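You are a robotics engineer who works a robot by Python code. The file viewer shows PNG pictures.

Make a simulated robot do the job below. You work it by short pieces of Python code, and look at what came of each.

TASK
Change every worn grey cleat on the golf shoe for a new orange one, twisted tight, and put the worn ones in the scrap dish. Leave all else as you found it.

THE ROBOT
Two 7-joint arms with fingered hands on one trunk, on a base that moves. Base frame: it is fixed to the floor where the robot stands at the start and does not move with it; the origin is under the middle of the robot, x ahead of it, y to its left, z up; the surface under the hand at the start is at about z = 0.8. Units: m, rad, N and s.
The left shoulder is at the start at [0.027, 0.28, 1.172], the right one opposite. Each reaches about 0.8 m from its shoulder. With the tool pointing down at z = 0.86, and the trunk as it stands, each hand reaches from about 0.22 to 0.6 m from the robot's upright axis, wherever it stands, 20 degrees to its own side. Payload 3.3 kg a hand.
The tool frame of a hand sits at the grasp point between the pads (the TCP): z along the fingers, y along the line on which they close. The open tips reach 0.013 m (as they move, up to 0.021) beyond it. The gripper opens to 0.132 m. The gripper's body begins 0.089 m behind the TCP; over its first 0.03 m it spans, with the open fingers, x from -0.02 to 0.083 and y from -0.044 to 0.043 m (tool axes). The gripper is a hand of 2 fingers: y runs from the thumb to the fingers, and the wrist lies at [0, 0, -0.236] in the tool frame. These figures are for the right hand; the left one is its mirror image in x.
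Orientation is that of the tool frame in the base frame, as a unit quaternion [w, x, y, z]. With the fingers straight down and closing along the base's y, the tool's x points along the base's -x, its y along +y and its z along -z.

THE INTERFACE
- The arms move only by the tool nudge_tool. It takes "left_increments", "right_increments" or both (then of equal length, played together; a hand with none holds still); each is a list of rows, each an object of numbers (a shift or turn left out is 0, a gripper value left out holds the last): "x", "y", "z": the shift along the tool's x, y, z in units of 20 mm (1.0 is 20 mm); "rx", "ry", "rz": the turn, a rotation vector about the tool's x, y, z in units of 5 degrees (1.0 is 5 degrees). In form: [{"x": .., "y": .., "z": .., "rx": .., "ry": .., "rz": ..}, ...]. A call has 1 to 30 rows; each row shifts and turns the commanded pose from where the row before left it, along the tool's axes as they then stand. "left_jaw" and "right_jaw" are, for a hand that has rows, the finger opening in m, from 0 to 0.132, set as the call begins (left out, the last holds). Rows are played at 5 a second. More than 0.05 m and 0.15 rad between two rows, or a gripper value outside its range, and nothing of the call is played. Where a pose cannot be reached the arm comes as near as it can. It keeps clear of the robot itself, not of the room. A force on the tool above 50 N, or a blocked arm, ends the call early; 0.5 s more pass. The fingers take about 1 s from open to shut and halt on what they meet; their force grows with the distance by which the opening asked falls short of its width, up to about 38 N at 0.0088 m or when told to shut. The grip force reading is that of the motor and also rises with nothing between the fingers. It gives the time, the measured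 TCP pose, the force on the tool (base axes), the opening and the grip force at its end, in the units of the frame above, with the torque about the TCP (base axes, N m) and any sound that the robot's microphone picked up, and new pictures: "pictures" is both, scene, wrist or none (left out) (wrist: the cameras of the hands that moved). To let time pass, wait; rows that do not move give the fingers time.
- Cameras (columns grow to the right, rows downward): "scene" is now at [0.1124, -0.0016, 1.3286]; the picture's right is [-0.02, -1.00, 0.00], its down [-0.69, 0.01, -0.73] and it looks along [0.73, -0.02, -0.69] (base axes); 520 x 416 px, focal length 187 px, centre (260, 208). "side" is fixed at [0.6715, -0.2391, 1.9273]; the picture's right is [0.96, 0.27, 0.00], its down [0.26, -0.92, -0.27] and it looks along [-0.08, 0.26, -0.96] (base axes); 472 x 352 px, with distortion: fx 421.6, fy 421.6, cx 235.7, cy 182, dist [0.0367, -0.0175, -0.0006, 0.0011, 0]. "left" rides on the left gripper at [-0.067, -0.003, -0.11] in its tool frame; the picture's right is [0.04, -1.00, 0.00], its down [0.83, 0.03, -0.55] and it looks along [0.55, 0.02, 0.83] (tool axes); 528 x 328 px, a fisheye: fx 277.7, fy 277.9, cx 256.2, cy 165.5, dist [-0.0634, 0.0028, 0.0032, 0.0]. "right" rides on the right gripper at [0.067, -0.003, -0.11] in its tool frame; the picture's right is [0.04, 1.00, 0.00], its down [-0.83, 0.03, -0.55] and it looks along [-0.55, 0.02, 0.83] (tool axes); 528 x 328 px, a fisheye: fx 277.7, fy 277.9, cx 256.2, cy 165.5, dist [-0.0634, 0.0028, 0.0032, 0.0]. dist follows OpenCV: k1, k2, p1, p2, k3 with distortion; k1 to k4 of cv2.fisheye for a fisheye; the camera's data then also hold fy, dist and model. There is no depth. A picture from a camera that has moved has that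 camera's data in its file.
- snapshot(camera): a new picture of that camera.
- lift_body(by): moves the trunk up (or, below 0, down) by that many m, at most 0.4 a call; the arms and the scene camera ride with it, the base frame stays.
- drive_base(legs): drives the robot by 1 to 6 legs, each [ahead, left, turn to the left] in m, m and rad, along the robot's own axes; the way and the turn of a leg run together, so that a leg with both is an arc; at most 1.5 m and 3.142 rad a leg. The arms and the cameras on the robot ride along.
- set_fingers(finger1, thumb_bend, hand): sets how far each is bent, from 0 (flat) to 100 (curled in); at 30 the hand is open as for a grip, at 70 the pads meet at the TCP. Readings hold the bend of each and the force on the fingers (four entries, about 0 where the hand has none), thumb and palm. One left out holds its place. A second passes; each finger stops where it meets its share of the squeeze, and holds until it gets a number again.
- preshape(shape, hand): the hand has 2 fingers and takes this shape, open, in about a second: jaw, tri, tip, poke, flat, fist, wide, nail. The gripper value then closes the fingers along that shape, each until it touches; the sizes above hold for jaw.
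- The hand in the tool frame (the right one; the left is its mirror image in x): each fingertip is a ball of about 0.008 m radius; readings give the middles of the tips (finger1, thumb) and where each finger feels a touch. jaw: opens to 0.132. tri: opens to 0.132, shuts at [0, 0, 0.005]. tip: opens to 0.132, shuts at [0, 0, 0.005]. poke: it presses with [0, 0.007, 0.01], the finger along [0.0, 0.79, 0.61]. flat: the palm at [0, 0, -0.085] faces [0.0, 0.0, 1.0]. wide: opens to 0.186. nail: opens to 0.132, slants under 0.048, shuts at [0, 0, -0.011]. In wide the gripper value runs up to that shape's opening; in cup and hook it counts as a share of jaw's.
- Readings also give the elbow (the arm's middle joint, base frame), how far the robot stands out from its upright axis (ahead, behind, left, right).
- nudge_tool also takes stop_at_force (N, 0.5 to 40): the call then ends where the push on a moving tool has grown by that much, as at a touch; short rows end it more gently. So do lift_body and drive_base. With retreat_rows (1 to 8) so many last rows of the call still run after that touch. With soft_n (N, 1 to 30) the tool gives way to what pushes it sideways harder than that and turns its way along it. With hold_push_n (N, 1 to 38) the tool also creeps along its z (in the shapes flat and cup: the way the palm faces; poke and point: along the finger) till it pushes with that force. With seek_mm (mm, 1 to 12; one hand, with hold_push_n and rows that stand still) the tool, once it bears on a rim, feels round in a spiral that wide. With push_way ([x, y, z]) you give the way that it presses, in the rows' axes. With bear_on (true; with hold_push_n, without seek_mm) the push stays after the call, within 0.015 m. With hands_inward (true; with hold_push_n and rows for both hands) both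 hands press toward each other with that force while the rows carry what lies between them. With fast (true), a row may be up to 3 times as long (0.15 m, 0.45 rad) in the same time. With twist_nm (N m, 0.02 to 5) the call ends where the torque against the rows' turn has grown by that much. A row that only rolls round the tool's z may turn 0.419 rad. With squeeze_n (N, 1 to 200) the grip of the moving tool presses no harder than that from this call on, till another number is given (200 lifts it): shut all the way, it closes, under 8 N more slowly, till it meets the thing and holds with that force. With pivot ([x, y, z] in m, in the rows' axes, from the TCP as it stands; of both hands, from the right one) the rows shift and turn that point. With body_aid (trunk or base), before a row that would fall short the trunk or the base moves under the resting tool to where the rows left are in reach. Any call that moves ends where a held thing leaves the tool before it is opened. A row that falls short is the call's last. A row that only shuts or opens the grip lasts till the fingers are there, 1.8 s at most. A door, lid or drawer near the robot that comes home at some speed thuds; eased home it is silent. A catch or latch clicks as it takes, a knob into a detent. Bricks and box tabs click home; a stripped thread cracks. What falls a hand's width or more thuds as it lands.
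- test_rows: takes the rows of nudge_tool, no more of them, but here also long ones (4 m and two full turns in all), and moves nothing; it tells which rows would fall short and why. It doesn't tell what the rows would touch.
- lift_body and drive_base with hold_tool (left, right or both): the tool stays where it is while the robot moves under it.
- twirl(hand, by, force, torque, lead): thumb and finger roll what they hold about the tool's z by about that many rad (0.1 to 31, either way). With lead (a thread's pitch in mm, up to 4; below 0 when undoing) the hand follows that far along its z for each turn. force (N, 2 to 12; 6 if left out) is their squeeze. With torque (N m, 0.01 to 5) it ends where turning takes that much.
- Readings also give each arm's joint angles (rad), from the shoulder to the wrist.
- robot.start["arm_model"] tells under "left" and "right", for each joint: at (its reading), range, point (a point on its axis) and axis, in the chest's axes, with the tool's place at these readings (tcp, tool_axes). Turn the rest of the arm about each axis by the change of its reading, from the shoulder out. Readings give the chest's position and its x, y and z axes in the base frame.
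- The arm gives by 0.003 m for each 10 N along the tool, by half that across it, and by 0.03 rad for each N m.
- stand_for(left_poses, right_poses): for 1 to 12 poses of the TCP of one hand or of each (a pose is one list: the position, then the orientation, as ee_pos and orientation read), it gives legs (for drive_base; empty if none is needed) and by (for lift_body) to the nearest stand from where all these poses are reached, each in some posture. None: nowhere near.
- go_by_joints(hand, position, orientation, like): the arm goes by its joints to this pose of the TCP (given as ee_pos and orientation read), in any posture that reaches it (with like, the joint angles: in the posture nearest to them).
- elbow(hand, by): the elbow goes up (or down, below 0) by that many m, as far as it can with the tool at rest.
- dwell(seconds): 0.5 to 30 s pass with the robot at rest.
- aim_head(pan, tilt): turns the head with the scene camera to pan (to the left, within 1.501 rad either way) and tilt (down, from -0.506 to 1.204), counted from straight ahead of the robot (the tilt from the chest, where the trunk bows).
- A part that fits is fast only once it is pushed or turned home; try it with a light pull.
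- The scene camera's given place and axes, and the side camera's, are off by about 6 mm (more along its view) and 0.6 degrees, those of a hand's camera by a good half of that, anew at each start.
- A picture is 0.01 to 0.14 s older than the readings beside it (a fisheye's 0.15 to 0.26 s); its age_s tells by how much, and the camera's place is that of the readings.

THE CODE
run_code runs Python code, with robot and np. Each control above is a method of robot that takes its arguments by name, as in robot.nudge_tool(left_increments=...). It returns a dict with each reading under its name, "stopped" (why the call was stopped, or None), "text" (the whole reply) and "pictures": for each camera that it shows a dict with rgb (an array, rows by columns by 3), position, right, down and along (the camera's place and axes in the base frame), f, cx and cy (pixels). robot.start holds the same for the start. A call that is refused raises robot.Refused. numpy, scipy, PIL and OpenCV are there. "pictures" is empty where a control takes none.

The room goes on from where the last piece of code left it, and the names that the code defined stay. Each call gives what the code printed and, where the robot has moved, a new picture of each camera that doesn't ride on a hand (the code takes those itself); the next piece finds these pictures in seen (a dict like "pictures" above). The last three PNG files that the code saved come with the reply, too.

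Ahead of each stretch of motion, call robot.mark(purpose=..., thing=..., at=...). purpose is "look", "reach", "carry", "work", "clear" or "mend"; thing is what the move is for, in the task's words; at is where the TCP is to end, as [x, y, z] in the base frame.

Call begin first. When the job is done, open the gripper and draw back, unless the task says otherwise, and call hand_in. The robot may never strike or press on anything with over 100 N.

Request:
begin()

```text
The code runs in /workdir/runs/start0.
time_s: 0.0
left_ee_pos: [0.4197, 0.2193, 1.1649]
left_orientation: [-0.001, 0.0, 1.0, 0.0]
left_force: [0.5, -1.0, 0.3]
left_moment: [0.03, -0.01, 0.03]
left_opening: 0.1319
left_grip_force: 0.1
left_shape: jaw
left_bend: [30.0, 30.0]
left_finger forces: [0.1, 0.0, 0.0, 0.0, 0.1, 0.1]
left_fingertips: [[0.0001, 0.0728, 0.0049], [0.0001, -0.0754, 0.0055]]
left_joint angles: [2.625, 0.014, -2.506, 1.166, -1.429, 1.241, -2.436]
left_elbow: [0.1965, 0.2669, 1.4075]
right_ee_pos: [0.4337, -0.1423, 1.1143]
right_orientation: [0.0, 0.0, 1.0, 0.0]
right_force: [0.9, -0.4, 0.4]
right_moment: [-0.05, -0.02, 0.0]
right_opening: 0.1317
right_grip_force: 0.1
right_shape: jaw
right_bend: [30.0, 30.0]
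right_finger forces: [0.0, 0.0, 0.1, 0.1, 0.1, 0.0]
right_fingertips: [[-0.0007, 0.0741, 0.005], [0.0002, -0.074, 0.0053]]
right_joint angles: [2.435, -0.065, -2.232, 1.08, -1.466, 1.04, 0.904]
right_elbow: [0.2343, -0.2387, 1.3742]
trunk travel left (down, up): [-0.454, 0.307]
robot x, y, heading: [0.0026, -0.0003, -0.001]
stands out: [0.511, 0.28, 0.344, 0.34]
chest position: [0.0103, 0.001, 1.1704]
chest axes: [[0.9993, 0.0, -0.0361], [0.0, 1.0, -0.0003], [0.0361, 0.0003, 0.9993]]
head pan, tilt: [-0.021, 0.752]
at 0 s; pictures: scene, side
```

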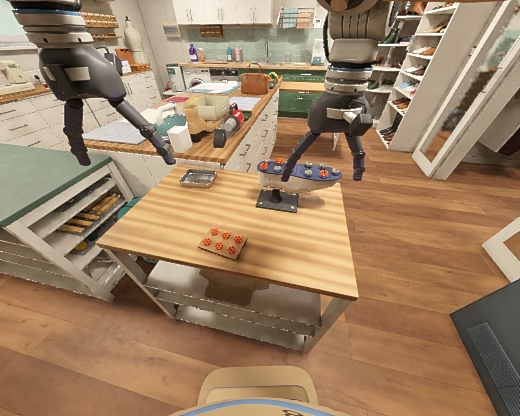

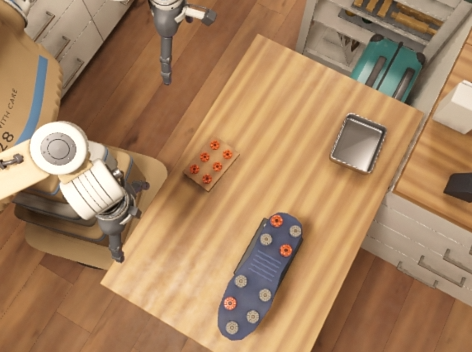

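```python
import numpy as np, cv2
from PIL import Image
print(robot.start.keys())
for k,v in robot.start['pictures'].items():
    print(k,{a:b for a,b in v.items() if a!='rgb'})
print(robot.start['arm_model'])
def crop(p,box,s,name):
    im=Image.fromarray(p['rgb'] if isinstance(p,dict) else p).crop(box)
    im=im.resize((int(im.width*s),int(im.height*s)),Image.BICUBIC); im.save(name)
P=robot.start['pictures']
crop(P['side'],(160,100,400,352),4,'a.png')
crop(P['scene'],(160,130,370,280),5,'b.png')
r=robot.snapshot(camera='right')
print(r.keys())
```

```text
dict_keys(['stopped', 'text', 'time_s', 'left_ee_pos', 'left_orientation', 'left_force', 'left_moment', 'left_opening', 'left_grip_force', 'left_shape', 'left_bend', 'left_finger forces', 'left_fingertips', 'left_joint angles', 'left_elbow', 'right_ee_pos', 'right_orientation', 'right_force', 'right_moment', 'right_opening', 'right_grip_force', 'right_shape', 'right_bend', 'right_finger forces', 'right_fingertips', 'right_joint angles', 'right_elbow', 'trunk travel left (down, up)', 'robot x, y, heading', 'stands out', 'chest position', 'chest axes', 'head pan, tilt', 'pictures', 'arm_model'])
scene {'position': array([ 0.1124, -0.0016,  1.3286]), 'right': array([-2.160e-02, -9.998e-01,  4.000e-04]), 'down': array([-0.6863,  0.0146, -0.7272]), 'along': array([ 0.727 , -0.016 , -0.6864]), 'f': 186.8, 'cx': 260.0, 'cy': 208.0, 'age_s': 0.075}
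right {'position': array([ 0.369 , -0.1438,  1.2255]), 'right': array([-0.0396,  0.9992, -0.0012]), 'down': array([0.8327, 0.0337, 0.5527]), 'along': array([ 0.5524,  0.0209, -0.8334]), 'f': 277.7, 'cx': 256.2, 'cy': 165.5, 'fy': 277.9, 'dist': array([-0.0634,  0.0028,  0.0032,  0.    ]), 'model': 'fisheye', 'age_s': 0.189}
left {'position': array([0.4872, 0.2151, 1.2749]), 'right': array([-3.990e-02, -9.992e-01,  6.000e-04]), 'down': array([-0.8315,  0.0335,  0.5546]), 'along': array([-0.5541,  0.0217, -0.8322]), 'f': 277.7, 'cx': 256.2, 'cy': 165.5, 'fy': 277.9, 'dist': array([-0.0634,  0.0028,  0.0032,  0.    ]), 'model': 'fisheye', 'age_s': 0.185}
side {'position': array([ 0.6715, -0.2391,  1.9273]), 'right': array([0.9618, 0.2738, 0.    ]), 'down': array([ 0.2633, -0.9248, -0.2745]), 'along': array([-0.0752,  0.264 , -0.9616]), 'f': 421.6, 'cx': 235.7, 'cy': 182.0, 'fy': 421.6, 'dist': array([ 0.0367, -0.0175, -0.0006,  0.0011,  0.    ]), 'model': 'radial', 'age_s': 0.065}
{'left': {'at': [2.62428, 0.01326, -2.50612, 1.16553, -1.43012, 1.24093, -2.43683], 'range': [[-1.15192, 2.96706], [-0.40143, 2.56563], [-2.56563, 2.56563], [0.03491, 2.51327], [-1.46608, 1.46608], [-2.00713, 2.00713], [-3.00197, 3.00197]], 'point': [[0.0154, 0.2138, 0.0009], [0.0154, 0.2799, 0.0009], [0.0583, 0.281, 0.077], [0.1783, 0.2669, 0.2436], [0.3498, 0.1669, 0.2678], [0.3941, 0.2179, 0.2466], [0.3962, 0.2179, 0.1917]], 'axis': [[0.0, -1.0, -0.0003], [-0.8711, -0.0001, 0.4912], [-0.4911, -0.013, -0.871], [0.5118, 0.8048, -0.3006], [-0.1735, -0.2459, -0.9536], [-0.7613, 0.6478, -0.0286], [-0.0382, -0.0009, 0.9993]], 'slides': [False, False, False, False, False, False, False], 'tcp': [0.4031, 0.2181, 0.0105], 'tool_axes': [[-0.9993, -0.0001, -0.0382], [-0.0001, 1.0, 0.0009], [0.0382, 0.0009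, -0.9993]]}, 'right': {'at': [2.43561, -0.06475, -2.23245, 1.08106, -1.4659, 1.03987, 0.90338], 'range': [[-1.15192, 2.96706], [-0.40143, 2.56563], [-2.56563, 2.56563], [0.03491, 2.51327], [-1.46608, 1.46608], [-2.00713, 2.00713], [-3.00197, 3.00197]], 'point': [[0.0154, -0.2145, 0.0008], [0.0154, -0.2805, 0.0008], [0.0717, -0.2749, 0.0673], [0.2154, -0.2395, 0.2103], [0.3619, -0.1048, 0.23], [0.4112, -0.1425, 0.1961], [0.4134, -0.1425, 0.1411]], 'axis': [[0.0, -1.0, -0.0003], [0.7635, 0.0002, -0.6458], [0.6445, 0.0645, 0.7619], [-0.628, 0.613, 0.4793], [0.3635, -0.3135, 0.8772], [0.6186, 0.7854, 0.0244], [0.0393, 0.0001, -0.9992]], 'slides': [False, False, False, False, False, False, False], 'tcp': [0.4205, -0.1425, -0.0401], 'tool_axes': [[-0.9992, 0.0001, -0.0393], [0.0001, 1.0, 0.0001], [0.0393, 0.0001, -0.9992]]}}
dict_keys(['stopped', 'text', 'taken', 'pictures'])
at 0 s; pictures: a.png, b.png
```

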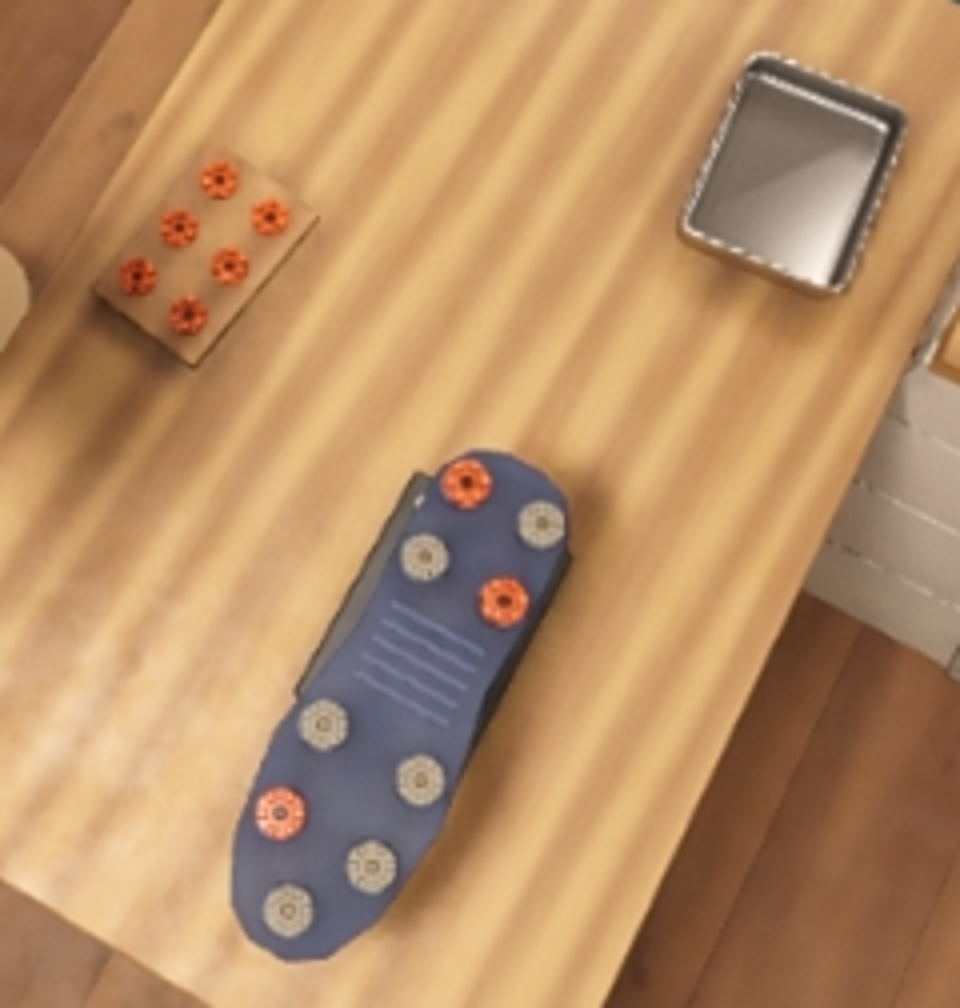

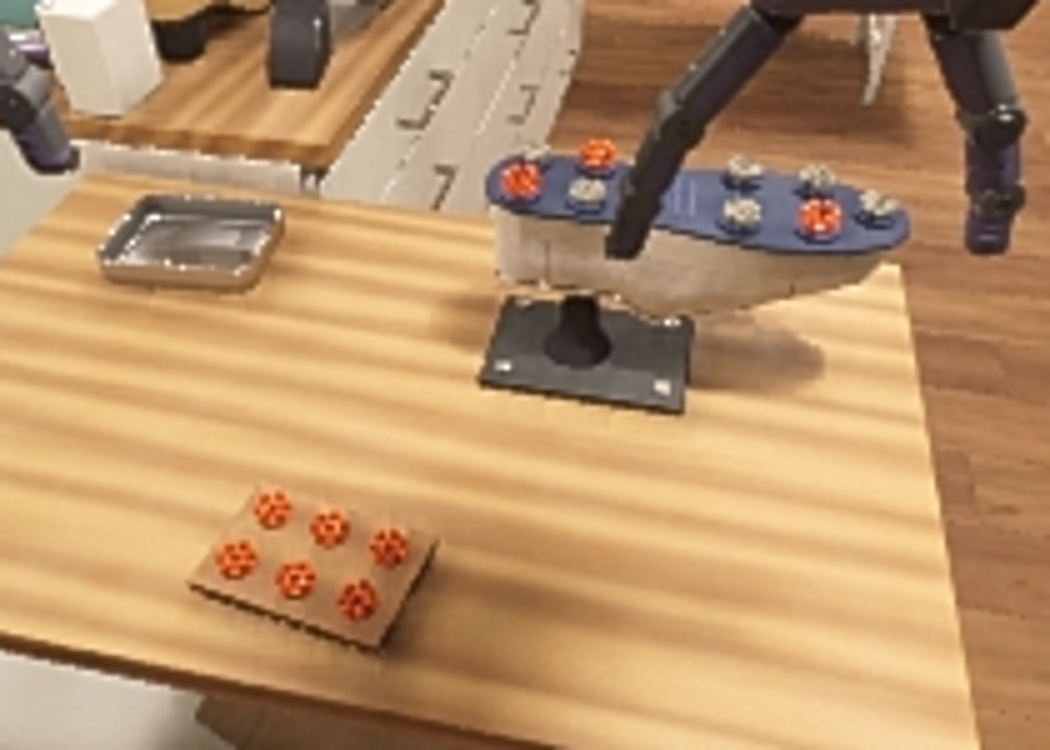

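```python
pr=robot.snapshot(camera='right')['pictures']['right']
pl=robot.snapshot(camera='left')['pictures']['left']
crop(pr,(0,0,528,328),2.5,'a.png')
crop(pl,(0,0,528,328),2.5,'b.png')
pr0,pl0=pr,pl
```

```text
at 0 s; pictures: a.png, b.png
```

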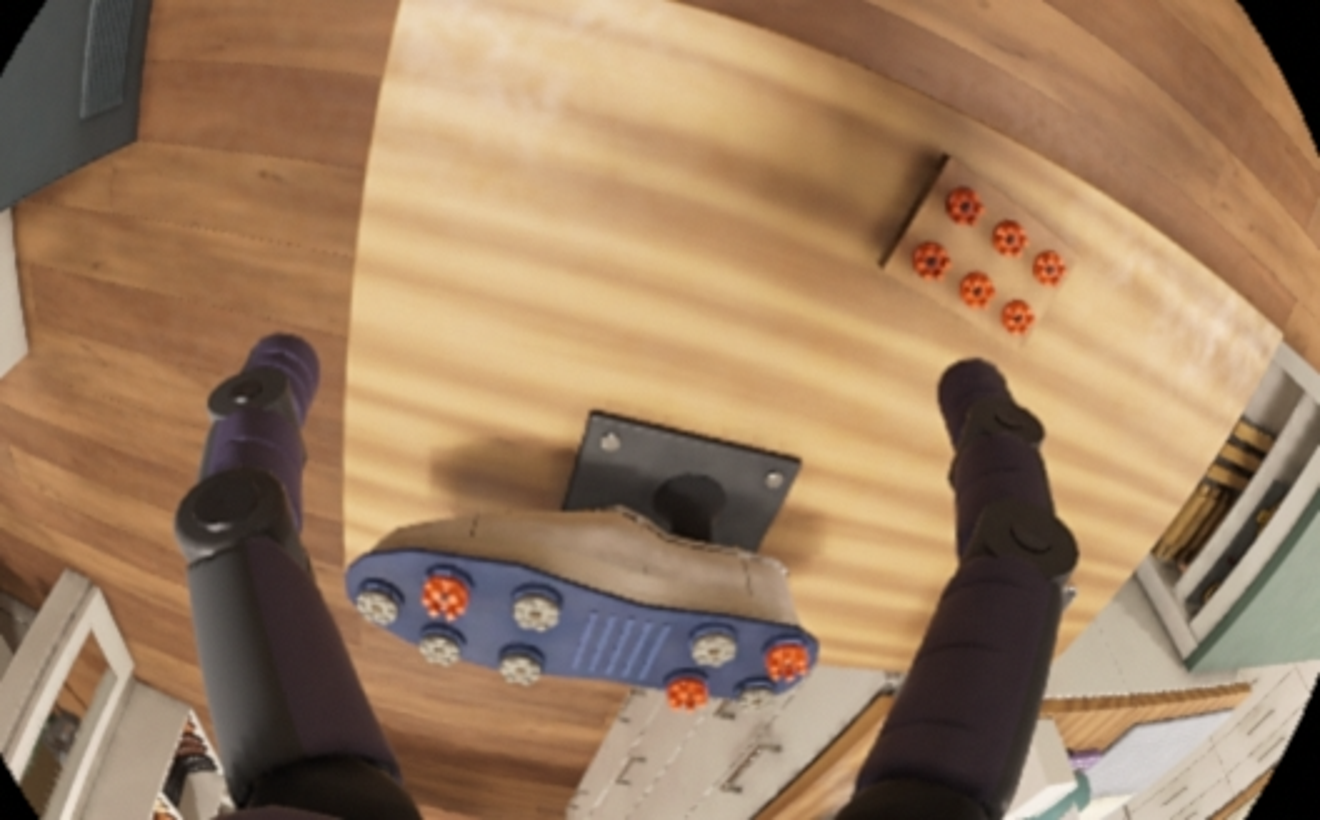

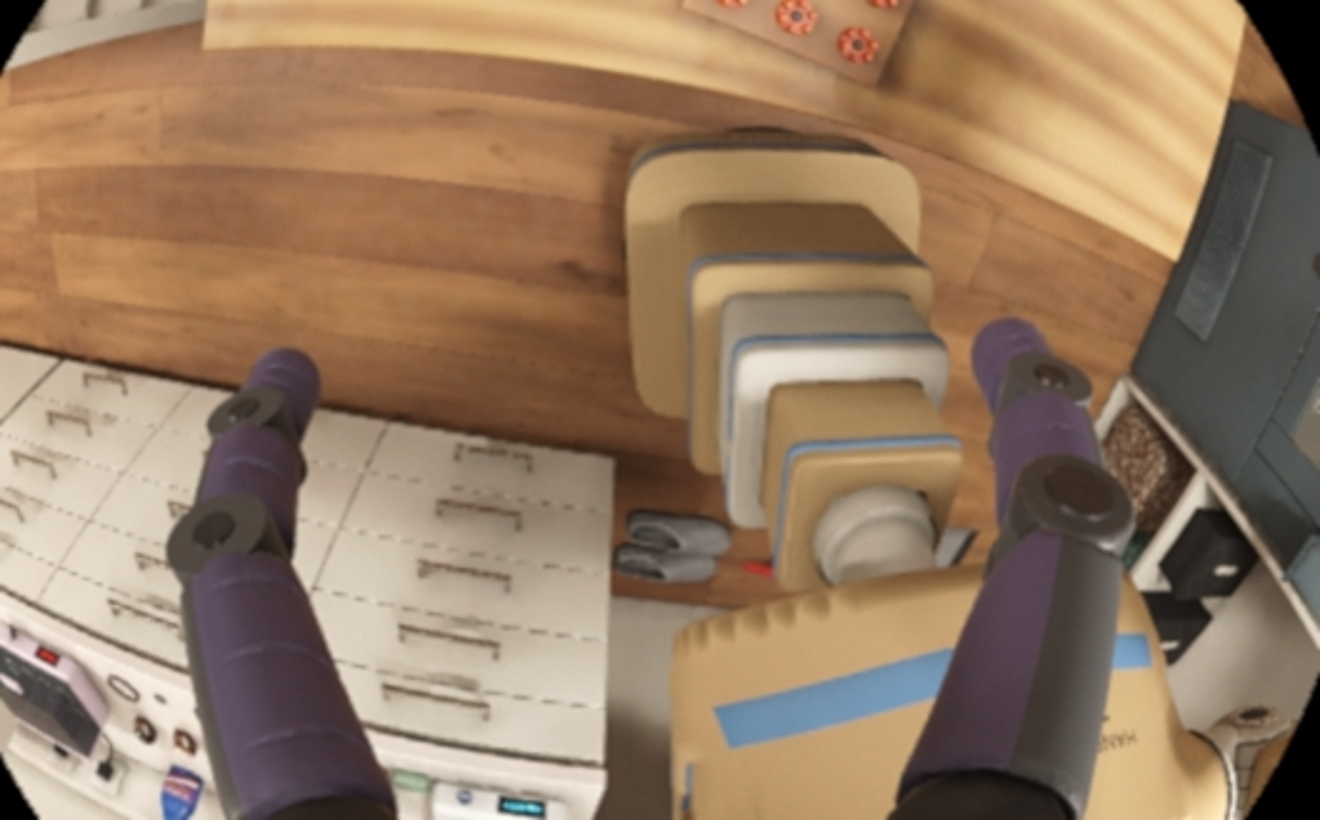

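```python
from scipy.spatial.transform import Rotation as Rot
from scipy.optimize import least_squares
def ray(p,u,v):
    f=p['f'];fy=p.get('fy',f)
    K=np.array([[f,0,p['cx']],[0,fy,p['cy']],[0,0,1.]])
    pt=np.array([[[u,v]]],float)
    if p.get('model')=='fisheye': n=cv2.fisheye.undistortPoints(pt,K,np.array(p['dist'],float))[0,0]
    elif p.get('model')=='radial': n=cv2.undistortPoints(pt,K,np.array(p['dist'],float))[0,0]
    else: n=[(u-p['cx'])/f,(v-p['cy'])/fy]
    d=n[0]*np.array(p['right'])+n[1]*np.array(p['down'])+np.array(p['along'])
    return np.array(p['position']),d/np.linalg.norm(d)
def proj(p,X):
    X=np.atleast_2d(X)-np.array(p['position'])
    c=np.stack([X@p['right'],X@p['down'],X@p['along']],1)
    f=p['f'];fy=p.get('fy',f)
    K=np.array([[f,0,p['cx']],[0,fy,p['cy']],[0,0,1.]])
    if p.get('model')=='fisheye': return cv2.fisheye.projectPoints(c[None],np.zeros(3),np.zeros(3),K,np.array(p['dist'],float))[0][0]
    d=np.array(p['dist'],float) if 'dist' in p else np.zeros(5)
    return cv2.projectPoints(c,np.zeros(3),np.zeros(3),K,d)[0][:,0]
def tri(obs):
    A=np.zeros((3,3));b=np.zeros(3)
    rs=[ray(*o) for o in obs]
    for o,d in rs:
        M=np.eye(3)-np.outer(d,d);A+=M;b+=M@o
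    X=np.linalg.solve(A,b)
    return X,[round(float(np.linalg.norm(np.cross(X-o,d))),4) for o,d in rs]
def onz(p,u,v,z):
    o,d=ray(p,u,v);return o+d*(z-o[2])/d[2]
sd=lambda x,y:(P['side'],160+x/4-.5,100+y/4-.5)
sc=lambda x,y:(P['scene'],160+x/5-.5,130+y/5-.5)
rr=lambda x,y:(pr0,x/2.5-.5,y/2.5-.5)
O={'o1':[sd(466,483),sc(521,181),rr(788,662)],
'g1':[sd(542,524),sc(533,152),rr(757,698)],
'g2':[sd(424,557),sc(586,190),rr(713,650)],
'o2':[sd(504,601),sc(598,153),rr(687,693)],
'g3':[sd(323,724),sc(742,212),rr(536,612)],
'g4':[sd(420,780),sc(743,169),rr(520,668)],
'o3':[sd(280,813),sc(820,216),rr(445,598)],
'g5':[sd(371,867),sc(817,178),rr(439,650)],
'g6':[sd(288,911),sc(877,204),rr(377,607)],
'n1':[sd(138,276),sc(357,600),rr(964,206)],
'n2':[sd(179,228),sc(296,579),rr(1009,238)],
'n3':[sd(220,180),sc(236,559),rr(1049,268)],
'n4':[sd(188,316),sc(389,547),rr(931,260)],
'n5':[sd(230,266),sc(329,528),rr(977,290)],
'n6':[sd(270,217),sc(272,509),rr(1017,317)]}
C={}
for k,o in O.items():
    X,e=tri(o);C[k]=X;print(k,X.round(4),e, tri([o[0],o[2]])[0].round(4))
for a,b in [((756,52),(138,197)),((908,108),(284,201)),((846,293),(254,268)),((679,232),(97,258))]:
    print(tri([sd(*a),sc(*b)]))
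print(tri([sd(192,364),sc(438,540),rr(882,263)]),tri([sd(96,288),sc(381,648),rr(946,157)]))
```

```text
o1 [ 0.7129 -0.0357  0.974 ] [0.0045, 0.0075, 0.0045] [ 0.7105 -0.0408  0.9787]
g1 [ 0.7604 -0.0467  0.9707] [0.0039, 0.0075, 0.0047] [ 0.758  -0.0514  0.9746]
g2 [ 0.7009 -0.0833  0.9728] [0.0045, 0.0086, 0.0053] [ 0.6983 -0.0884  0.9774]
o2 [ 0.7497 -0.0955  0.9741] [0.0039, 0.0075, 0.0042] [ 0.7476 -0.0996  0.9764]
g3 [ 0.6702 -0.1883  0.9728] [0.0037, 0.0068, 0.0039] [ 0.6683 -0.1915  0.9765]
g4 [ 0.7291 -0.2023  0.9723] [0.0037, 0.0076, 0.0044] [ 0.727  -0.2058  0.9756]
o3 [ 0.6605 -0.2399  0.9754] [0.0037, 0.0067, 0.0037] [ 0.6587 -0.2426  0.9792]
g5 [ 0.7151 -0.2533  0.9732] [0.0035, 0.007, 0.0041] [ 0.7131 -0.2561  0.9769]
g6 [ 0.6785 -0.2866  0.9731] [0.0039, 0.0073, 0.0038] [ 0.6766 -0.2894  0.9765]
n1 [0.4651 0.0784 0.8097] [0.0058, 0.0074, 0.0043] [0.4648 0.069  0.8233]
n2 [0.4821 0.12   0.8105] [0.006, 0.0077, 0.0045] [0.4817 0.1101 0.8229]
n3 [0.4993 0.1625 0.8107] [0.0061, 0.008, 0.0047] [0.4988 0.1521 0.822 ]
n4 [0.5069 0.0601 0.811 ] [0.0059, 0.0075, 0.0041] [0.5058 0.0516 0.8232]
n5 [0.5245 0.1028 0.811 ] [0.0058, 0.0078, 0.0046] [0.5233 0.0935 0.8226]
n6 [0.5414 0.1445 0.812 ] [0.0057, 0.0081, 0.0052] [0.5402 0.135  0.8221]
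(array([0.82653964, 0.30464743, 0.89657057]), [0.0051, 0.0051])
(array([0.92801211, 0.25065328, 0.85780261]), [0.06, 0.06])
(array([0.95807252, 0.24239626, 0.71990523]), [0.0112, 0.0112])
(array([0.8003727 , 0.26991888, 0.83657979]), [0.0694, 0.0694])
(array([0.51783495, 0.0282427 , 0.80251884]), [0.0041, 0.0066, 0.0037]) (array([0.43646312, 0.06369086, 0.79762757]), [0.0042, 0.0055, 0.0032])
at 0 s; pictures: none, as the robot has not moved
```

```python
for u,v in [(96,242),(358,298),(341,183),(176,166)]: print('scene',onz(P['scene'],u,v,0.8).round(3))
for u,v in [(259,35),(101,284),(422,110)]: print('side',onz(P['side'],u,v,0.8).round(3))
for a in [(756,52),(908,108),(846,293),(679,232)]: print('dish side',onz(*sd(*a),0.83).round(3))
for a in [(138,197),(284,201),(254,268),(97,258)]: print('dish sc',onz(*sc(*a),0.83).round(3))
for a,b in [((756,52),(138,197)),((908,108),(138,197)),((846,293),(284,201)),((679,232),(254,268)),((756,52),(97,258))]:
    print(tri([sd(*a),sc(*b)]))
def Rdown(yaw):  # yaw 0: tool x along -x
    return Rot.from_euler('z',yaw)*Rot.from_quat([0,1,0,0])
def q_of(R):
    q=R.as_quat();return [float(q[3]),float(q[0]),float(q[1]),float(q[2])]
def R_of(q): return Rot.from_quat([q[1],q[2],q[3],q[0]])
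def pose(p,yaw): return [float(x) for x in p]+q_of(Rdown(yaw))
pts=[C['g1'],C['g6'],C['n1'],C['n3'],[0.83,0.22,0.88]]
print(robot.stand_for(right_poses=[pose(p,0) for p in pts]))
print(robot.stand_for(right_poses=[pose(p,0) for p in pts[:4]]))
print(robot.stand_for(left_poses=[pose(p,0) for p in pts]))
print(robot.stand_for(right_poses=[pose(p,0) for p in pts[:4]],left_poses=[pose(p,0) for p in [pts[0],pts[1],pts[4]]]))
```

```text
scene [0.513 0.556 0.8  ]
scene [ 0.309 -0.274  0.8  ]
scene [ 0.839 -0.407  0.8  ]
scene [1.013 0.433 0.8  ]
side [0.523 0.541 0.8  ]
side [ 0.323 -0.29   0.8  ]
side [1.043 0.427 0.8  ]
dish side [0.836 0.346 0.83 ]
dish side [0.947 0.333 0.83 ]
dish side [0.931 0.188 0.83 ]
dish side [0.814 0.2   0.83 ]
dish sc [0.933 0.345 0.83 ]
dish sc [0.922 0.198 0.83 ]
dish sc [0.809 0.208 0.83 ]
dish sc [0.828 0.355 0.83 ]
(array([0.82653964, 0.30464743, 0.89657057]), [0.0051, 0.0051])
(array([0.94999026, 0.34619007, 0.81718995]), [0.0062, 0.0062])
(array([0.93382044, 0.19618753, 0.82111716]), [0.0048, 0.0048])
(array([0.81426858, 0.20592566, 0.82512755]), [0.004, 0.004])
(array([0.83736706, 0.35525486, 0.82192196]), [0.0044, 0.0044])
{'stopped': None, 'text': 'legs: [[0.075, 0.075, 0.0], [0.0, 0.0, 1.571]]\nby: 0.1', 'legs': [[0.075, 0.075, 0.0], [0.0, 0.0, 1.571]], 'by': 0.1, 'pictures': {}}
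{'stopped': None, 'text': 'legs: [[0.075, 0.0, 0.0], [0.0, 0.0, 1.047]]\nby: 0.0', 'legs': [[0.075, 0.0, 0.0], [0.0, 0.0, 1.047]], 'by': 0.0, 'pictures': {}}
{'stopped': None, 'text': 'legs: [[0.075, 0.075, 0.0], [0.0, 0.0, -1.571]]\nby: 0.1', 'legs': [[0.075, 0.075, 0.0], [0.0, 0.0, -1.571]], 'by': 0.1, 'pictures': {}}
{'stopped': None, 'text': 'legs: None\nby: None', 'legs': None, 'by': None, 'pictures': {}}
at 0 s; pictures: scene, side
```

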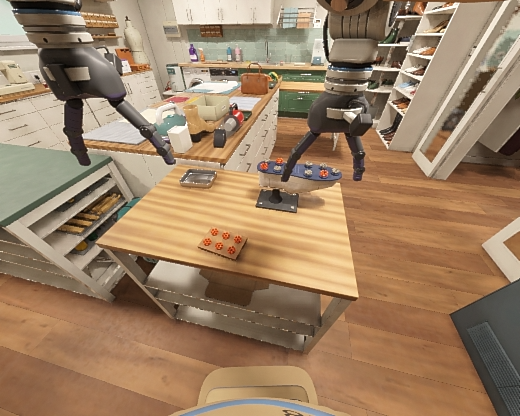

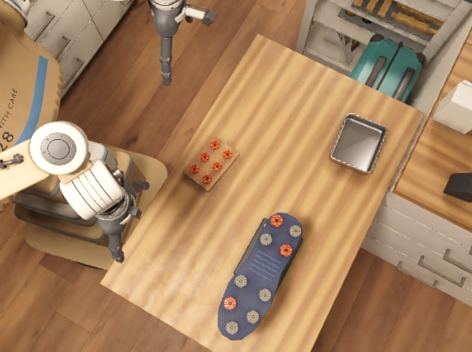

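```python
AM=robot.start['arm_model']['right']
at=np.array(AM['at']);rng=np.array(AM['range']);PT=np.array(AM['point']);AX=np.array(AM['axis']);AX/=np.linalg.norm(AX,axis=1)[:,None]
tcp0=np.array(AM['tcp']);TA=np.array(AM['tool_axes']).T
def rod(a,t):
    K=np.array([[0,-a[2],a[1]],[a[2],0,-a[0]],[-a[1],a[0],0]]);return np.eye(3)+np.sin(t)*K+(1-np.cos(t))*K@K
def fk(q,full=False):
    R=np.eye(3);t=np.zeros(3);pts=[];axs=[]
    for i in range(7):
        pts.append(R@PT[i]+t);axs.append(R@AX[i])
        Ri=rod(AX[i],q[i]-at[i]);t=t+R@(PT[i]-Ri@PT[i]);R=R@Ri
    if full: return R@tcp0+t,R@TA,np.array(pts),np.array(axs)
    return R@tcp0+t,R@TA
mid=rng.mean(1);half=(rng[:,1]-rng[:,0])/2
def ik_axis(p,zdir,q0):
    # position + tool z only
    def res(q6):
        q=np.r_[q6,0];x,R=fk(q)
        return np.r_[(x-p)*100,(R[:,2]-zdir)*20,0.05*((q6-mid[:6])/half[:6])**3]
    s=least_squares(res,np.clip(q0[:6],rng[:6,0]+1e-3,rng[:6,1]-1e-3),bounds=(rng[:6,0],rng[:6,1]),max_nfev=60)
    q=np.r_[s.x,0];x,R=fk(q)
    return q,np.linalg.norm(x-p)+0.2*np.linalg.norm(R[:,2]-zdir)
print(np.linalg.norm(PT[3]-PT[1]),np.linalg.norm(PT[5]-PT[3]))
th=np.radians(-13.5);U=np.array([np.cos(th),np.sin(th),0]);V=np.array([-np.sin(th),np.cos(th),0])
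dish=np.array([0.88,0.27,0.84])
T={'g1':C['g1'],'g1h':C['g1']+[0,0,.06],'g6':C['g6'],'g6h':C['g6']+[0,0,.06],'n1':C['n1'],'n3':C['n3'],'n3h':C['n3']+[0,0,.1],'dish':dish-[0.015,0.025,0]}
import time
t0=time.time()
for hd in [40,55,76]:
  for v0 in [0.05,0.15,0.25]:
    for dz in [0.0,0.12]:
      rel=np.radians(hd+13.5)
      sup=0.19*abs(np.cos(rel))+0.18*abs(np.sin(rel))+0.07
      u0=0.377-sup-0.03
      b=U*u0+V*v0
      Rb=Rot.from_euler('z',np.radians(hd)).as_matrix()
      out=[]
      for k,p in T.items():
        pc=Rb.T@(p-b)-np.array([0.01,0,1.17+dz])
        q,e=ik_axis(pc,np.array([0,0,-1.]),at)
        m=np.min(np.minimum(q[:6]-rng[:6,0],rng[:6,1]-q[:6]))
        out.append(f"{k}:{e*1000:.0f}/{m:.2f}")
      print(hd,v0,dz,b[:2].round(2),' '.join(out))
print(time.time()-t0)
# base outline
for u,v in [(258,366),(205,380),(197,405),(310,378),(318,402)]:
    print([onz(P['scene'],u,v,z).round(3)[:2] for z in (0.15,0.3)])
for u,v in [(135,151),(165,170),(45,258),(24,240)]:
    print([onz(P['side'],u,v,z).round(3)[:2] for z in (0.15,0.3)])
```

```text
0.2925256399018725 0.21897095697831712
40 0.05 0.0 [0.03 0.04] g1:31/0.00 g1h:45/0.00 g6:54/0.00 g6h:108/0.00 n1:0/0.34 n3:0/0.35 n3h:0/0.34 dish:193/0.00
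40 0.05 0.12 [0.03 0.04] g1:17/0.00 g1h:21/0.00 g6:0/0.05 g6h:2/0.00 n1:0/0.43 n3:0/0.37 n3h:0/0.35 dish:223/0.00
40 0.15 0.0 [0.05 0.14] g1:9/0.00 g1h:33/0.00 g6:80/0.00 g6h:136/0.00 n1:0/0.23 n3:0/0.33 n3h:0/0.30 dish:131/0.00
40 0.15 0.12 [0.05 0.14] g1:0/0.16 g1h:0/0.00 g6:0/0.00 g6h:23/0.00 n1:0/0.47 n3:0/0.42 n3h:0/0.34 dish:157/0.00
40 0.25 0.0 [0.08 0.24] g1:19/0.00 g1h:70/0.00 g6:85/0.00 g6h:136/0.00 n1:2/0.00 n3:0/0.24 n3h:0/0.11 dish:81/0.00
40 0.25 0.12 [0.08 0.24] g1:0/0.15 g1h:0/0.04 g6:0/0.00 g6h:0/0.63 n1:0/0.36 n3:0/0.49 n3h:0/0.28 dish:102/0.00
55 0.05 0.0 [0.05 0.04] g1:20/0.00 g1h:72/0.00 g6:143/0.00 g6h:187/0.00 n1:0/0.21 n3:0/0.32 n3h:0/0.28 dish:117/0.00
55 0.05 0.12 [0.05 0.04] g1:0/0.13 g1h:0/0.02 g6:0/0.36 g6h:0/0.44 n1:0/0.48 n3:0/0.41 n3h:0/0.33 dish:142/0.00
55 0.15 0.0 [0.07 0.14] g1:75/0.00 g1h:131/0.00 g6:0/0.31 g6h:467/0.00 n1:22/0.00 n3:0/0.20 n3h:0/0.07 dish:63/0.00
55 0.15 0.12 [0.07 0.14] g1:0/0.00 g1h:34/0.00 g6:0/0.37 g6h:0/0.32 n1:0/0.29 n3:0/0.50 n3h:0/0.25 dish:81/0.00
55 0.25 0.0 [0.1  0.23] g1:107/0.00 g1h:168/0.00 g6:0/0.45 g6h:0/0.41 n1:53/0.00 n3:20/0.00 n3h:54/0.00 dish:20/0.00
55 0.25 0.12 [0.1  0.23] g1:0/0.36 g1h:70/0.00 g6:0/0.40 g6h:0/0.43 n1:0/0.19 n3:0/0.30 n3h:7/0.00 dish:31/0.00
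76 0.05 0.0 [0.1  0.03] g1:170/0.00 g1h:332/0.00 g6:30/0.00 g6h:212/0.00 n1:55/0.00 n3:0/0.07 n3h:15/0.00 dish:23/0.00
76 0.05 0.12 [0.1  0.03] g1:0/0.47 g1h:0/0.33 g6:0/0.13 g6h:0/0.14 n1:0/0.20 n3:0/0.43 n3h:0/0.12 dish:31/0.00
76 0.15 0.0 [0.13 0.12] g1:373/0.00 g1h:399/0.00 g6:200/0.00 g6h:224/0.00 n1:101/0.00 n3:58/0.00 n3h:97/0.00 dish:0/0.13
76 0.15 0.12 [0.13 0.12] g1:0/0.28 g1h:0/0.15 g6:0/0.05 g6h:0/0.04 n1:0/0.09 n3:0/0.19 n3h:44/0.00 dish:0/0.45
76 0.25 0.0 [0.15 0.22] g1:0/0.11 g1h:13/0.00 g6:0/0.06 g6h:157/0.00 n1:73/0.00 n3:93/0.00 n3h:174/0.00 dish:0/0.17
76 0.25 0.12 [0.15 0.22] g1:0/0.13 g1h:0/0.03 g6:1/0.00 g6h:0/0.07 n1:3/0.00 n3:0/0.10 n3h:78/0.00 dish:0/0.51
12.592310190200806
[array([0.245, 0.005]), array([0.228, 0.004])]
[array([0.201, 0.252]), array([0.189, 0.22 ])]
[array([0.121, 0.271]), array([0.12 , 0.237])]
[array([ 0.197, -0.238]), array([ 0.186, -0.208])]
[array([ 0.119, -0.256]), array([ 0.118, -0.224])]
[array([0.06 , 0.264]), array([0.112, 0.222])]
[array([0.217, 0.216]), array([0.255, 0.178])]
[array([-0.138, -0.283]), array([-0.07 , -0.279])]
[array([-0.252, -0.237]), array([-0.174, -0.238])]
at 0 s; pictures: none, as the robot has not moved
```

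```python
def rodN(a,t):
    K=np.array([[0,-a[2],a[1]],[a[2],0,-a[0]],[-a[1],a[0],0]])
    return np.eye(3)[None]+np.sin(t)[:,None,None]*K+(1-np.cos(t))[:,None,None]*(K@K)
def fkN(Q):
    N=len(Q);R=np.tile(np.eye(3),(N,1,1));t=np.zeros((N,3));pts=[];axs=[]
    for i in range(7):
        pts.append(R@PT[i]+t);axs.append(R@AX[i])
        Ri=rodN(AX[i],Q[:,i]-at[i]);t=t+np.einsum('nij,nj->ni',R,PT[i]-Ri@PT[i]);R=R@Ri
    return R@tcp0+t,R@TA,np.stack(pts,1),np.stack(axs,1)
def ikN(Pp,Z,Q0,it=80):
    Q=Q0.copy()
    for k in range(it):
        x,R,pts,axs=fkN(Q);z=R[:,:,2]
        e=np.c_[Pp-x,0.3*(Z-z)]
        J=np.concatenate([np.cross(axs,x[:,None]-pts),0.3*np.cross(axs,z[:,None])],2).transpose(0,2,1)[:,:,:6]
        Ji=J.transpose(0,2,1)@np.linalg.inv(J@J.transpose(0,2,1)+2e-4*np.eye(6))
        g=np.exp(-(Q[:,:6]-rng[:6,0])/0.25)-np.exp(-(rng[:6,1]-Q[:,:6])/0.25)
        g=g*(0.3 if k<it-10 else 0)
        dq=np.einsum('nij,nj->ni',Ji,e)+g-np.einsum('nij,nj->ni',Ji@J,g)
        dq*=np.minimum(1,0.3/np.maximum(np.abs(dq).max(1),1e-9))[:,None]
        Q[:,:6]=np.clip(Q[:,:6]+dq,rng[:6,0],rng[:6,1])
    x,R,pts,_=fkN(Q)
    return Q,np.linalg.norm(Pp-x,axis=1)+0.3*np.linalg.norm(Z-R[:,:,2],axis=1),pts
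xs=np.arange(0.0,0.62,0.05);ys=np.arange(0.1,-0.86,-0.05)
G=np.array([(x,y) for x in xs[::-1] for y in ys])
for zc in [-0.2,-0.3,-0.4,-0.5,-0.6]:
    Pp=np.c_[G,np.full(len(G),zc)]
    Q,e,_=ikN(Pp,np.tile([0,0,-1.],(len(G),1)),np.tile(at,(len(G),1)))
    m=np.minimum(Q[:,:6]-rng[:6,0],rng[:6,1]-Q[:,:6]).min(1)
    print('z',zc,'  y from',ys[0],'step -.05')
    for i,x in enumerate(xs[::-1]):
        print(f"{x:.2f} "+' '.join('.' if e[i*len(ys)+j]>0.002 else str(min(9,int(m[i*len(ys)+j]*10))) for j in range(len(ys))))
```

```text
z -0.2   y from 0.1 step -.05
0.60 . . . . . . . . . . . . . . . . . . . .
0.55 . . . . . . . . . . . . . . . . . . . .
0.50 . . . . . 1 1 1 1 1 0 . . . . . . . . .
0.45 . . . 1 2 3 3 2 2 2 1 1 0 . . . . . . .
0.40 . . 0 2 4 3 3 3 2 2 1 1 0 0 . . . . . .
0.35 . . 1 3 4 4 3 3 2 1 1 0 0 . . . . . . .
0.30 . 0 2 3 4 3 3 2 2 1 0 . . . . . . . . .
0.25 . 0 2 3 3 1 0 0 0 0 . . . 3 3 . . . . .
0.20 . 0 2 2 1 . . . . . . . 2 3 3 3 3 . . .
0.15 . 0 1 1 . . . . . . . . . 2 2 2 3 . . .
0.10 . . 0 0 . . . . . . . . . . . 2 2 3 0 .
0.05 . . 0 0 . . . . . . . . . . . . . . . .
0.00 . . . 0 . . . . . . . . . . 0 . . . . .
z -0.3   y from 0.1 step -.05
0.60 . . . . . . . . . . . . . . . . . . . .
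0.55 . . . . . . . . . . . . . . . . . . . .
0.50 . . . . 0 2 3 3 2 2 2 0 . . . . . . . .
0.45 . . . 1 3 3 3 3 3 2 2 2 2 0 . . . . . .
0.40 . . 0 2 4 3 3 3 3 2 2 2 1 1 1 . . . . .
0.35 . . 1 3 4 4 3 3 3 2 2 1 1 1 1 1 . . . .
0.30 . 0 1 3 4 4 3 2 2 2 1 1 0 0 0 0 1 . . .
0.25 . 0 1 2 3 2 1 0 0 0 0 . . . . . 0 . . .
0.20 . . 0 2 1 0 . . . . . . 2 4 5 5 . 0 . .
0.15 . . 0 1 0 . . . . . . . 1 3 4 5 5 . . .
0.10 . . . . . . . . . . . . 0 2 3 4 5 5 6 .
0.05 . . . . . . . . . . . . 0 2 2 3 4 5 7 .
0.00 . . . . . . . . . . . . 0 1 1 2 3 5 6 .
z -0.4   y from 0.1 step -.05
0.60 . . . . . . . . . . . . . . . . . . . .
0.55 . . . . . . . . . . . . . . . . . . . .
0.50 . . . . . 1 3 3 3 3 2 . . . . . . . . .
0.45 . . . 0 2 3 3 3 3 3 3 3 3 0 . . . . . .
0.40 . . 0 2 3 3 3 3 3 3 3 3 3 3 2 . . . . .
0.35 . . 1 2 4 4 4 3 3 3 3 3 3 3 3 3 . . . .
0.30 . . 1 3 4 4 3 3 3 3 3 3 3 3 3 3 2 . . .
0.25 . . 1 2 3 3 3 2 2 2 2 2 2 2 2 3 3 0 . .
0.20 . . 0 2 3 2 1 0 0 1 2 2 3 3 3 3 3 3 . .
0.15 . . 0 1 2 0 . . . . 0 1 3 5 5 5 4 3 1 .
0.10 . . . . 0 . . . . . . 0 2 4 6 6 6 5 3 .
0.05 . . . . . . . . . . . 0 1 3 5 5 6 8 4 .
0.00 . . . . . . . . . . . 0 1 3 4 5 6 6 4 .
z -0.5   y from 0.1 step -.05
0.60 . . . . . . . . . . . . . . . . . . . .
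0.55 . . . . . . . . . . . . . . . . . . . .
0.50 . . . . . . . . . . . . . . . . . . . .
0.45 . . . . 0 2 4 4 4 4 4 3 . . . . . . . .
0.40 . . . 1 3 4 4 4 4 4 4 4 5 3 . . . . . .
0.35 . . 0 2 3 4 4 4 4 4 4 5 5 5 5 . . . . .
0.30 . . 1 3 3 4 4 4 4 4 5 5 5 5 5 5 . . . .
0.25 . . 1 3 3 3 4 4 4 4 5 5 5 6 6 6 3 . . .
0.20 . . 1 2 3 3 3 4 4 4 5 6 6 7 7 7 6 . . .
0.15 . . 0 2 2 3 3 3 3 3 3 4 6 7 8 8 8 3 . .
0.10 . . 0 1 2 2 2 2 2 2 3 4 5 6 8 0 0 5 . .
0.05 . . . 0 1 1 1 1 1 1 2 3 4 0 0 1 1 . . .
0.00 0 . . . . 0 . . . 1 2 . 0 0 1 1 2 1 . .
z -0.6   y from 0.1 step -.05
0.60 . . . . . . . . . . . . . . . . . . . .
0.55 . . . . . . . . . . . . . . . . . . . .
0.50 . . . . . . . . . . . . . . . . . . . .
0.45 . . . . . . . . . . . . . . . . . . . .
0.40 . . . . . 1 4 5 5 5 4 0 . . . . . . . .
0.35 . . . . 3 4 5 5 5 6 6 6 5 . . . . . . .
0.30 . . 1 2 4 4 5 5 6 6 6 7 7 6 1 . . . . .
0.25 . 0 2 3 4 4 5 5 6 7 7 7 8 8 6 . . . . .
0.20 . 1 2 3 4 4 5 6 6 7 8 8 9 9 8 4 . . . .
0.15 . 1 3 3 3 4 5 6 7 7 8 8 9 9 9 7 . . . .
0.10 0 2 3 5 3 4 6 6 6 6 7 8 9 9 9 8 2 . . .
0.05 0 2 4 5 6 7 6 5 5 6 6 7 8 9 9 1 . . . .
0.00 0 2 4 5 6 6 6 5 5 6 6 7 8 8 0 0 . . . .
at 0 s; pictures: none, as the robot has not moved
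```

```python
ll=lambda x,y:(pl0,x/2.5-.5,y/2.5-.5)
for z in (0.1,0.15,0.2,0.25):
    print(z,'left cam front',onz(*ll(760,147),z).round(3)[:2],'left side',onz(*ll(632,300),z).round(3)[:2],onz(*ll(627,200),z).round(3)[:2],'corner',onz(*ll(642,162),z).round(3)[:2],'| scene front',onz(P['scene'],258,366,z).round(3)[:2],'right',onz(P['scene'],318,402,z).round(3)[:2])
print('legs',onz(P['scene'],307,352,0).round(3),onz(P['scene'],174,320,0).round(3))
def tiltz(dirxy,a):
    d=np.array([dirxy[0],dirxy[1],0.]);d/=np.linalg.norm(d);return d*np.sin(a)+np.array([0,0,-np.cos(a)])
rs=np.random.default_rng(0)
dishp=np.array([0.865,0.25,0.835])
names=['g1','g1h','g3','g6','g6h','n1','n1h','n3','n3h','dish']
pts=[C['g1'],C['g1']+[0,0,.05],C['g3'],C['g6'],C['g6']+[0,0,.05],C['n1'],C['n1']+[0,0,.08],C['n3'],C['n3']+[0,0,.08],dishp]
for hd,u0 in [(76.5,0.06),(65,0.04)]:
  for v0 in [0.05,0.1,0.15]:
    for dz in [0.15,0.2,0.25]:
      b=U*u0+V*v0;Rb=Rot.from_euler('z',np.radians(hd)).as_matrix()
      pc=np.array([Rb.T@(p-b)-np.array([0.01,0,1.17+dz]) for p in pts])
      Z=np.tile([0,0,-1.],(len(pts),1));Z[-1]=tiltz(pc[-1][:2]-[0.015,-0.28],np.radians(35))
      Q0=np.tile([1.2,0.8,-1.2,1.2,-0.5,1.0,0],(len(pts),1))
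      Q,e,_=ikN(pc,Z,Q0,120)
      m=np.minimum(Q[:,:6]-rng[:6,0],rng[:6,1]-Q[:,:6]).min(1)
      print(hd,v0,dz,' '.join(f"{n}:{'X%.0f'%(ee*1000) if ee>.002 else '%.2f'%mm}" for n,ee,mm in zip(names,e,m)))
      if hd>70 and v0==0.1 and dz==0.2: print(Q.round(2),pc.round(2))
```

```text
0.1 left cam front [0.249 0.021] left side [-0.039  0.254] [0.155 0.253] corner [0.224 0.225] | scene front [0.251 0.005] right [ 0.119 -0.267]
0.15 left cam front [0.259 0.029] left side [-0.017  0.252] [0.169 0.252] corner [0.235 0.224] | scene front [0.245 0.005] right [ 0.119 -0.256]
0.2 left cam front [0.269 0.037] left side [0.006 0.25 ] [0.184 0.25 ] corner [0.246 0.224] | scene front [0.24  0.005] right [ 0.118 -0.245]
0.25 left cam front [0.279 0.046] left side [0.028 0.249] [0.198 0.249] corner [0.258 0.223] | scene front [0.234 0.004] right [ 0.118 -0.235]
legs [ 0.318 -0.275  0.   ] [0.498 0.535 0.   ]
76.5 0.05 0.15 g1:0.56 g1h:0.44 g3:0.47 g6:0.23 g6h:0.22 n1:0.35 n1h:0.05 n3:0.55 n3h:0.31 dish:0.82
76.5 0.05 0.2 g1:0.69 g1h:0.56 g3:0.53 g6:0.21 g6h:0.23 n1:0.55 n1h:0.24 n3:0.67 n3h:0.47 dish:0.36
76.5 0.05 0.25 g1:0.84 g1h:0.69 g3:0.59 g6:0.18 g6h:0.21 n1:0.78 n1h:0.43 n3:0.78 n3h:0.60 dish:X34
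76.5 0.1 0.15 g1:0.49 g1h:0.37 g3:0.27 g6:0.14 g6h:0.13 n1:0.28 n1h:X18 n3:0.45 n3h:0.16 dish:1.07
76.5 0.1 0.2 g1:0.64 g1h:0.49 g3:0.22 g6:0.15 g6h:0.14 n1:0.49 n1h:0.17 n3:0.64 n3h:0.34 dish:0.79
[[ 0.38  1.93 -1.69  1.53 -0.3   0.37  0.  ]
 [ 0.43  2.07 -1.61  1.61 -0.44  0.41  0.  ]
 [ 0.94  2.24 -2.34  1.66 -0.27  0.29  0.  ]
 [ 1.41  2.42 -2.29  1.15 -0.83  0.42  0.  ]
 [ 1.13  2.42 -2.28  1.3  -0.64  0.55  0.  ]
 [ 0.17  1.22 -1.47  2.03 -0.38 -0.77  0.  ]
 [ 0.33  1.41 -1.5   2.35 -0.64 -0.84  0.  ]
 [ 0.53  1.14 -1.53  1.87 -0.71 -0.6   0.  ]
 [ 0.85  1.29 -1.69  2.18 -0.95 -0.59  0.  ]
 [ 0.55  1.06 -1.36  0.82 -0.27 -0.27  0.  ]] [[ 0.02 -0.69 -0.4 ]
 [ 0.02 -0.69 -0.35]
 [-0.14 -0.64 -0.4 ]
 [-0.23 -0.67 -0.4 ]
 [-0.23 -0.67 -0.35]
 [ 0.07 -0.37 -0.56]
 [ 0.07 -0.37 -0.48]
 [ 0.16 -0.39 -0.56]
 [ 0.16 -0.39 -0.48]
 [ 0.34 -0.72 -0.53]]
76.5 0.1 0.25 g1:0.80 g1h:0.64 g3:0.20 g6:0.15 g6h:0.15 n1:0.71 n1h:0.36 n3:0.87 n3h:0.52 dish:X5
76.5 0.15 0.15 g1:0.46 g1h:0.32 g3:0.20 g6:0.12 g6h:0.09 n1:0.25 n1h:X36 n3:0.35 n3h:0.05 dish:1.13
76.5 0.15 0.2 g1:0.62 g1h:0.46 g3:0.17 g6:0.15 g6h:0.12 n1:0.46 n1h:0.14 n3:0.55 n3h:0.24 dish:1.00
76.5 0.15 0.25 g1:0.81 g1h:0.62 g3:0.12 g6:0.03 g6h:0.15 n1:0.68 n1h:0.33 n3:0.77 n3h:0.43 dish:0.62
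65 0.05 0.15 g1:0.09 g1h:X93 g3:0.46 g6:0.48 g6h:0.34 n1:0.51 n1h:0.22 n3:0.50 n3h:0.37 dish:X40
65 0.05 0.2 g1:0.32 g1h:0.09 g3:0.60 g6:0.61 g6h:0.48 n1:0.65 n1h:0.39 n3:0.58 n3h:0.45 dish:X65
65 0.05 0.25 g1:0.51 g1h:0.32 g3:0.76 g6:0.79 g6h:0.61 n1:0.78 n1h:0.58 n3:0.67 n3h:0.53 dish:X86
65 0.1 0.15 g1:0.66 g1h:0.53 g3:0.43 g6:0.46 g6h:0.35 n1:0.40 n1h:0.10 n3:0.51 n3h:0.35 dish:0.57
65 0.1 0.2 g1:0.45 g1h:0.66 g3:0.58 g6:0.33 g6h:0.46 n1:0.60 n1h:0.28 n3:0.62 n3h:0.45 dish:X21
65 0.1 0.25 g1:0.61 g1h:0.45 g3:0.76 g6:0.23 g6h:0.33 n1:0.82 n1h:0.48 n3:0.72 n3h:0.56 dish:X52
65 0.15 0.15 g1:0.64 g1h:0.50 g3:0.44 g6:0.40 g6h:0.33 n1:0.32 n1h:0.02 n3:0.50 n3h:0.22 dish:0.90
65 0.15 0.2 g1:0.73 g1h:0.64 g3:0.59 g6:0.29 g6h:0.40 n1:0.52 n1h:0.21 n3:0.68 n3h:0.39 dish:0.54
65 0.15 0.25 g1:0.82 g1h:0.73 g3:0.76 g6:0.19 g6h:0.29 n1:0.75 n1h:0.40 n3:0.80 n3h:0.58 dish:X25
at 0 s; pictures: none, as the robot has not moved
```

```python
for n,a in [('cab foot',(613,457)),('cab foot2',(300,408)),('slipper',(690,512)),('right shelf',(1128,378)),('right desk',(1232,100))]:
    print(n,onz(*ll(*a),0).round(2),onz(*ll(*a),0.8).round(2))
print('desk',onz(P['scene'],450,315,0.8).round(2),onz(P['scene'],450,315,0.0).round(2),'green',onz(P['scene'],113,165,0.9).round(2),onz(P['scene'],107,305,0).round(2))
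hd=70;b=U*0.065+V*0.085;Rb=Rot.from_euler('z',np.radians(hd)).as_matrix()
pc=np.array([Rb.T@(p-b)-np.array([0.01,0,1.17+0.2]) for p in pts])
Z=np.tile([0,0,-1.],(len(pts),1));Z[-1]=tiltz(pc[-1][:2]-[0.015,-0.28],np.radians(38))
Q,e,_=ikN(pc,Z,np.tile([1.2,0.8,-1.2,1.2,-0.5,1.0,0],(len(pts),1)),120)
x,R,_,_=fkN(Q)
for n,q,ee,r in zip(names,Q,e,R):
    tx=Rb@r[:,0];print(n,q.round(2),round(ee,4),'yaw at q7=0',np.degrees(np.arctan2(-tx[1],-tx[0])).round(0))
print(b,Rb.T@b)
```

```text
cab foot [-0.48  0.32  0.  ] [0.13 0.25 0.8 ]
cab foot2 [-0.31  1.08  0.  ] [0.19 0.54 0.8 ]
slipper [-0.65  0.14  0.  ] [0.06 0.19 0.8 ]
right shelf [-0.3  -1.05  0.  ] [ 0.2  -0.26  0.8 ]
right desk [ 0.52 -1.26  0.  ] [ 0.5  -0.33  0.8 ]
desk [ 0.26 -0.49  0.8 ] [ 0.49 -1.24  0.  ] green [0.86 0.63 0.9 ] [0.6  1.01 0.  ]
g1 [ 0.44  1.82 -1.34  1.5  -0.69  0.28  0.  ] 0.0 yaw at q7=0 61.0
g1h [ 0.28  1.97 -1.19  1.6  -0.68  0.36  0.  ] 0.0 yaw at q7=0 65.0
g3 [ 0.12  1.99 -1.9   1.77  0.19  0.22  0.  ] 0.0 yaw at q7=0 65.0
g6 [ 1.18  2.25 -2.27  1.4  -0.59  0.39  0.  ] 0.0 yaw at q7=0 28.0
g6h [ 0.74  2.22 -2.22  1.53 -0.21  0.51  0.  ] 0.0 yaw at q7=0 42.0
n1 [ 0.42  1.11 -1.51  1.97 -0.67 -0.75  0.  ] 0.0 yaw at q7=0 97.0
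n1h [ 0.8   1.23 -1.75  2.29 -0.95 -0.75  0.  ] 0.0 yaw at q7=0 118.0
n3 [ 0.77  0.98 -1.67  1.75 -0.84 -0.54  0.  ] 0.0 yaw at q7=0 104.0
n3h [ 1.13  1.08 -1.88  2.06 -1.02 -0.49  0.  ] 0.0 yaw at q7=0 120.0
dish [ 0.67  0.85 -1.32  0.6  -0.24 -0.24  0.  ] 0.0 yaw at q7=0 54.0
[0.0830469  0.06747749 0.        ] [ 0.09181182 -0.0549599   0.        ]
at 0 s; pictures: none, as the robot has not moved
```

```python
def show(r,keys=('time_s','right_ee_pos','right_orientation','right_force','right_moment','right_opening','right_grip_force','right_joint angles')):
    global last
    last=r
    print('stopped:',r['stopped']);print('  '.join(f"{k.replace('right_','')}={r.get(k)}" for k in keys))
robot.mark(purpose='reach',thing='worn grey cleat on the golf shoe',at=[0.70,-0.085,1.03])
r=robot.lift_body(by=0.2);show(r)
r=robot.drive_base(legs=[[0,0,float(np.radians(70))],[0.092,-0.055,0]]);show(r)
print(r['text'])
```

```text
stopped: None
time_s=2.7  ee_pos=[0.434, -0.1426, 1.3143]  orientation=[-0.001, 0.0, 1.0, -0.001]  force=[-0.6, -0.5, 0.7]  moment=[0.0, -0.02, 0.0]  opening=0.1317  grip_force=0.1  joint angles=[2.4, -0.106, -2.299, 1.016, -1.466, 1.096, 0.852]
stopped: None
time_s=7.8  ee_pos=[0.3605, 0.4319, 1.3142]  orientation=[-0.001, -0.579, 0.816, -0.001]  force=[0.3, 0.4, -0.6]  moment=[0.0, 0.01, 0.03]  opening=0.1317  grip_force=0.1  joint angles=[2.395, -0.098, -2.281, 1.026, -1.468, 1.077, 0.86]
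time_s: 7.8
left_ee_pos: [0.0138, 0.5367, 1.365]
left_orientation: [-0.001, -0.579, 0.815, -0.001]
left_force: [0.2, 0.4, 0.4]
left_moment: [-0.01, 0.01, -0.01]
left_opening: 0.1319
left_grip_force: 0.0
left_shape: jaw
left_bend: [30.0, 30.0]
left_finger forces: [0.0, 0.0, 0.0, 0.0, 0.0, 0.0]
left_fingertips: [[0.0001, 0.0728, 0.0049], [0.0001, -0.0754, 0.0055]]
left_joint angles: [2.566, -0.021, -2.545, 1.1, -1.466, 1.272, -2.506]
left_elbow: [-0.0943, 0.3418, 1.6064]
right_ee_pos: [0.3605, 0.4319, 1.3142]
right_orientation: [-0.001, -0.579, 0.816, -0.001]
right_force: [0.3, 0.4, -0.6]
right_moment: [0.0, 0.01, 0.03]
right_opening: 0.1317
right_grip_force: 0.1
right_shape: jaw
right_bend: [30.0, 30.0]
right_finger forces: [0.1, 0.0, 0.0, 0.0, 0.0, 0.0]
right_fingertips: [[-0.0007, 0.0741, 0.005], [0.0002, -0.074, 0.0053]]
right_joint angles: [2.395, -0.098, -2.281, 1.026, -1.468, 1.077, 0.86]
right_elbow: [0.3768, 0.209, 1.5707]
trunk travel left (down, up): [-0.654, 0.107]
robot x, y, heading: [0.0846, 0.0701, 1.229]
stands out: [0.511, 0.287, 0.342, 0.339]
chest position: [0.0836, 0.0729, 1.3727]
chest axes: [[0.3306, 0.9438, -0.0058], [-0.9438, 0.3306, -0.0002], [0.0017, 0.0055, 1.0]]
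head pan, tilt: [-0.021, 0.752]
at 8 s; pictures: scene, side
```

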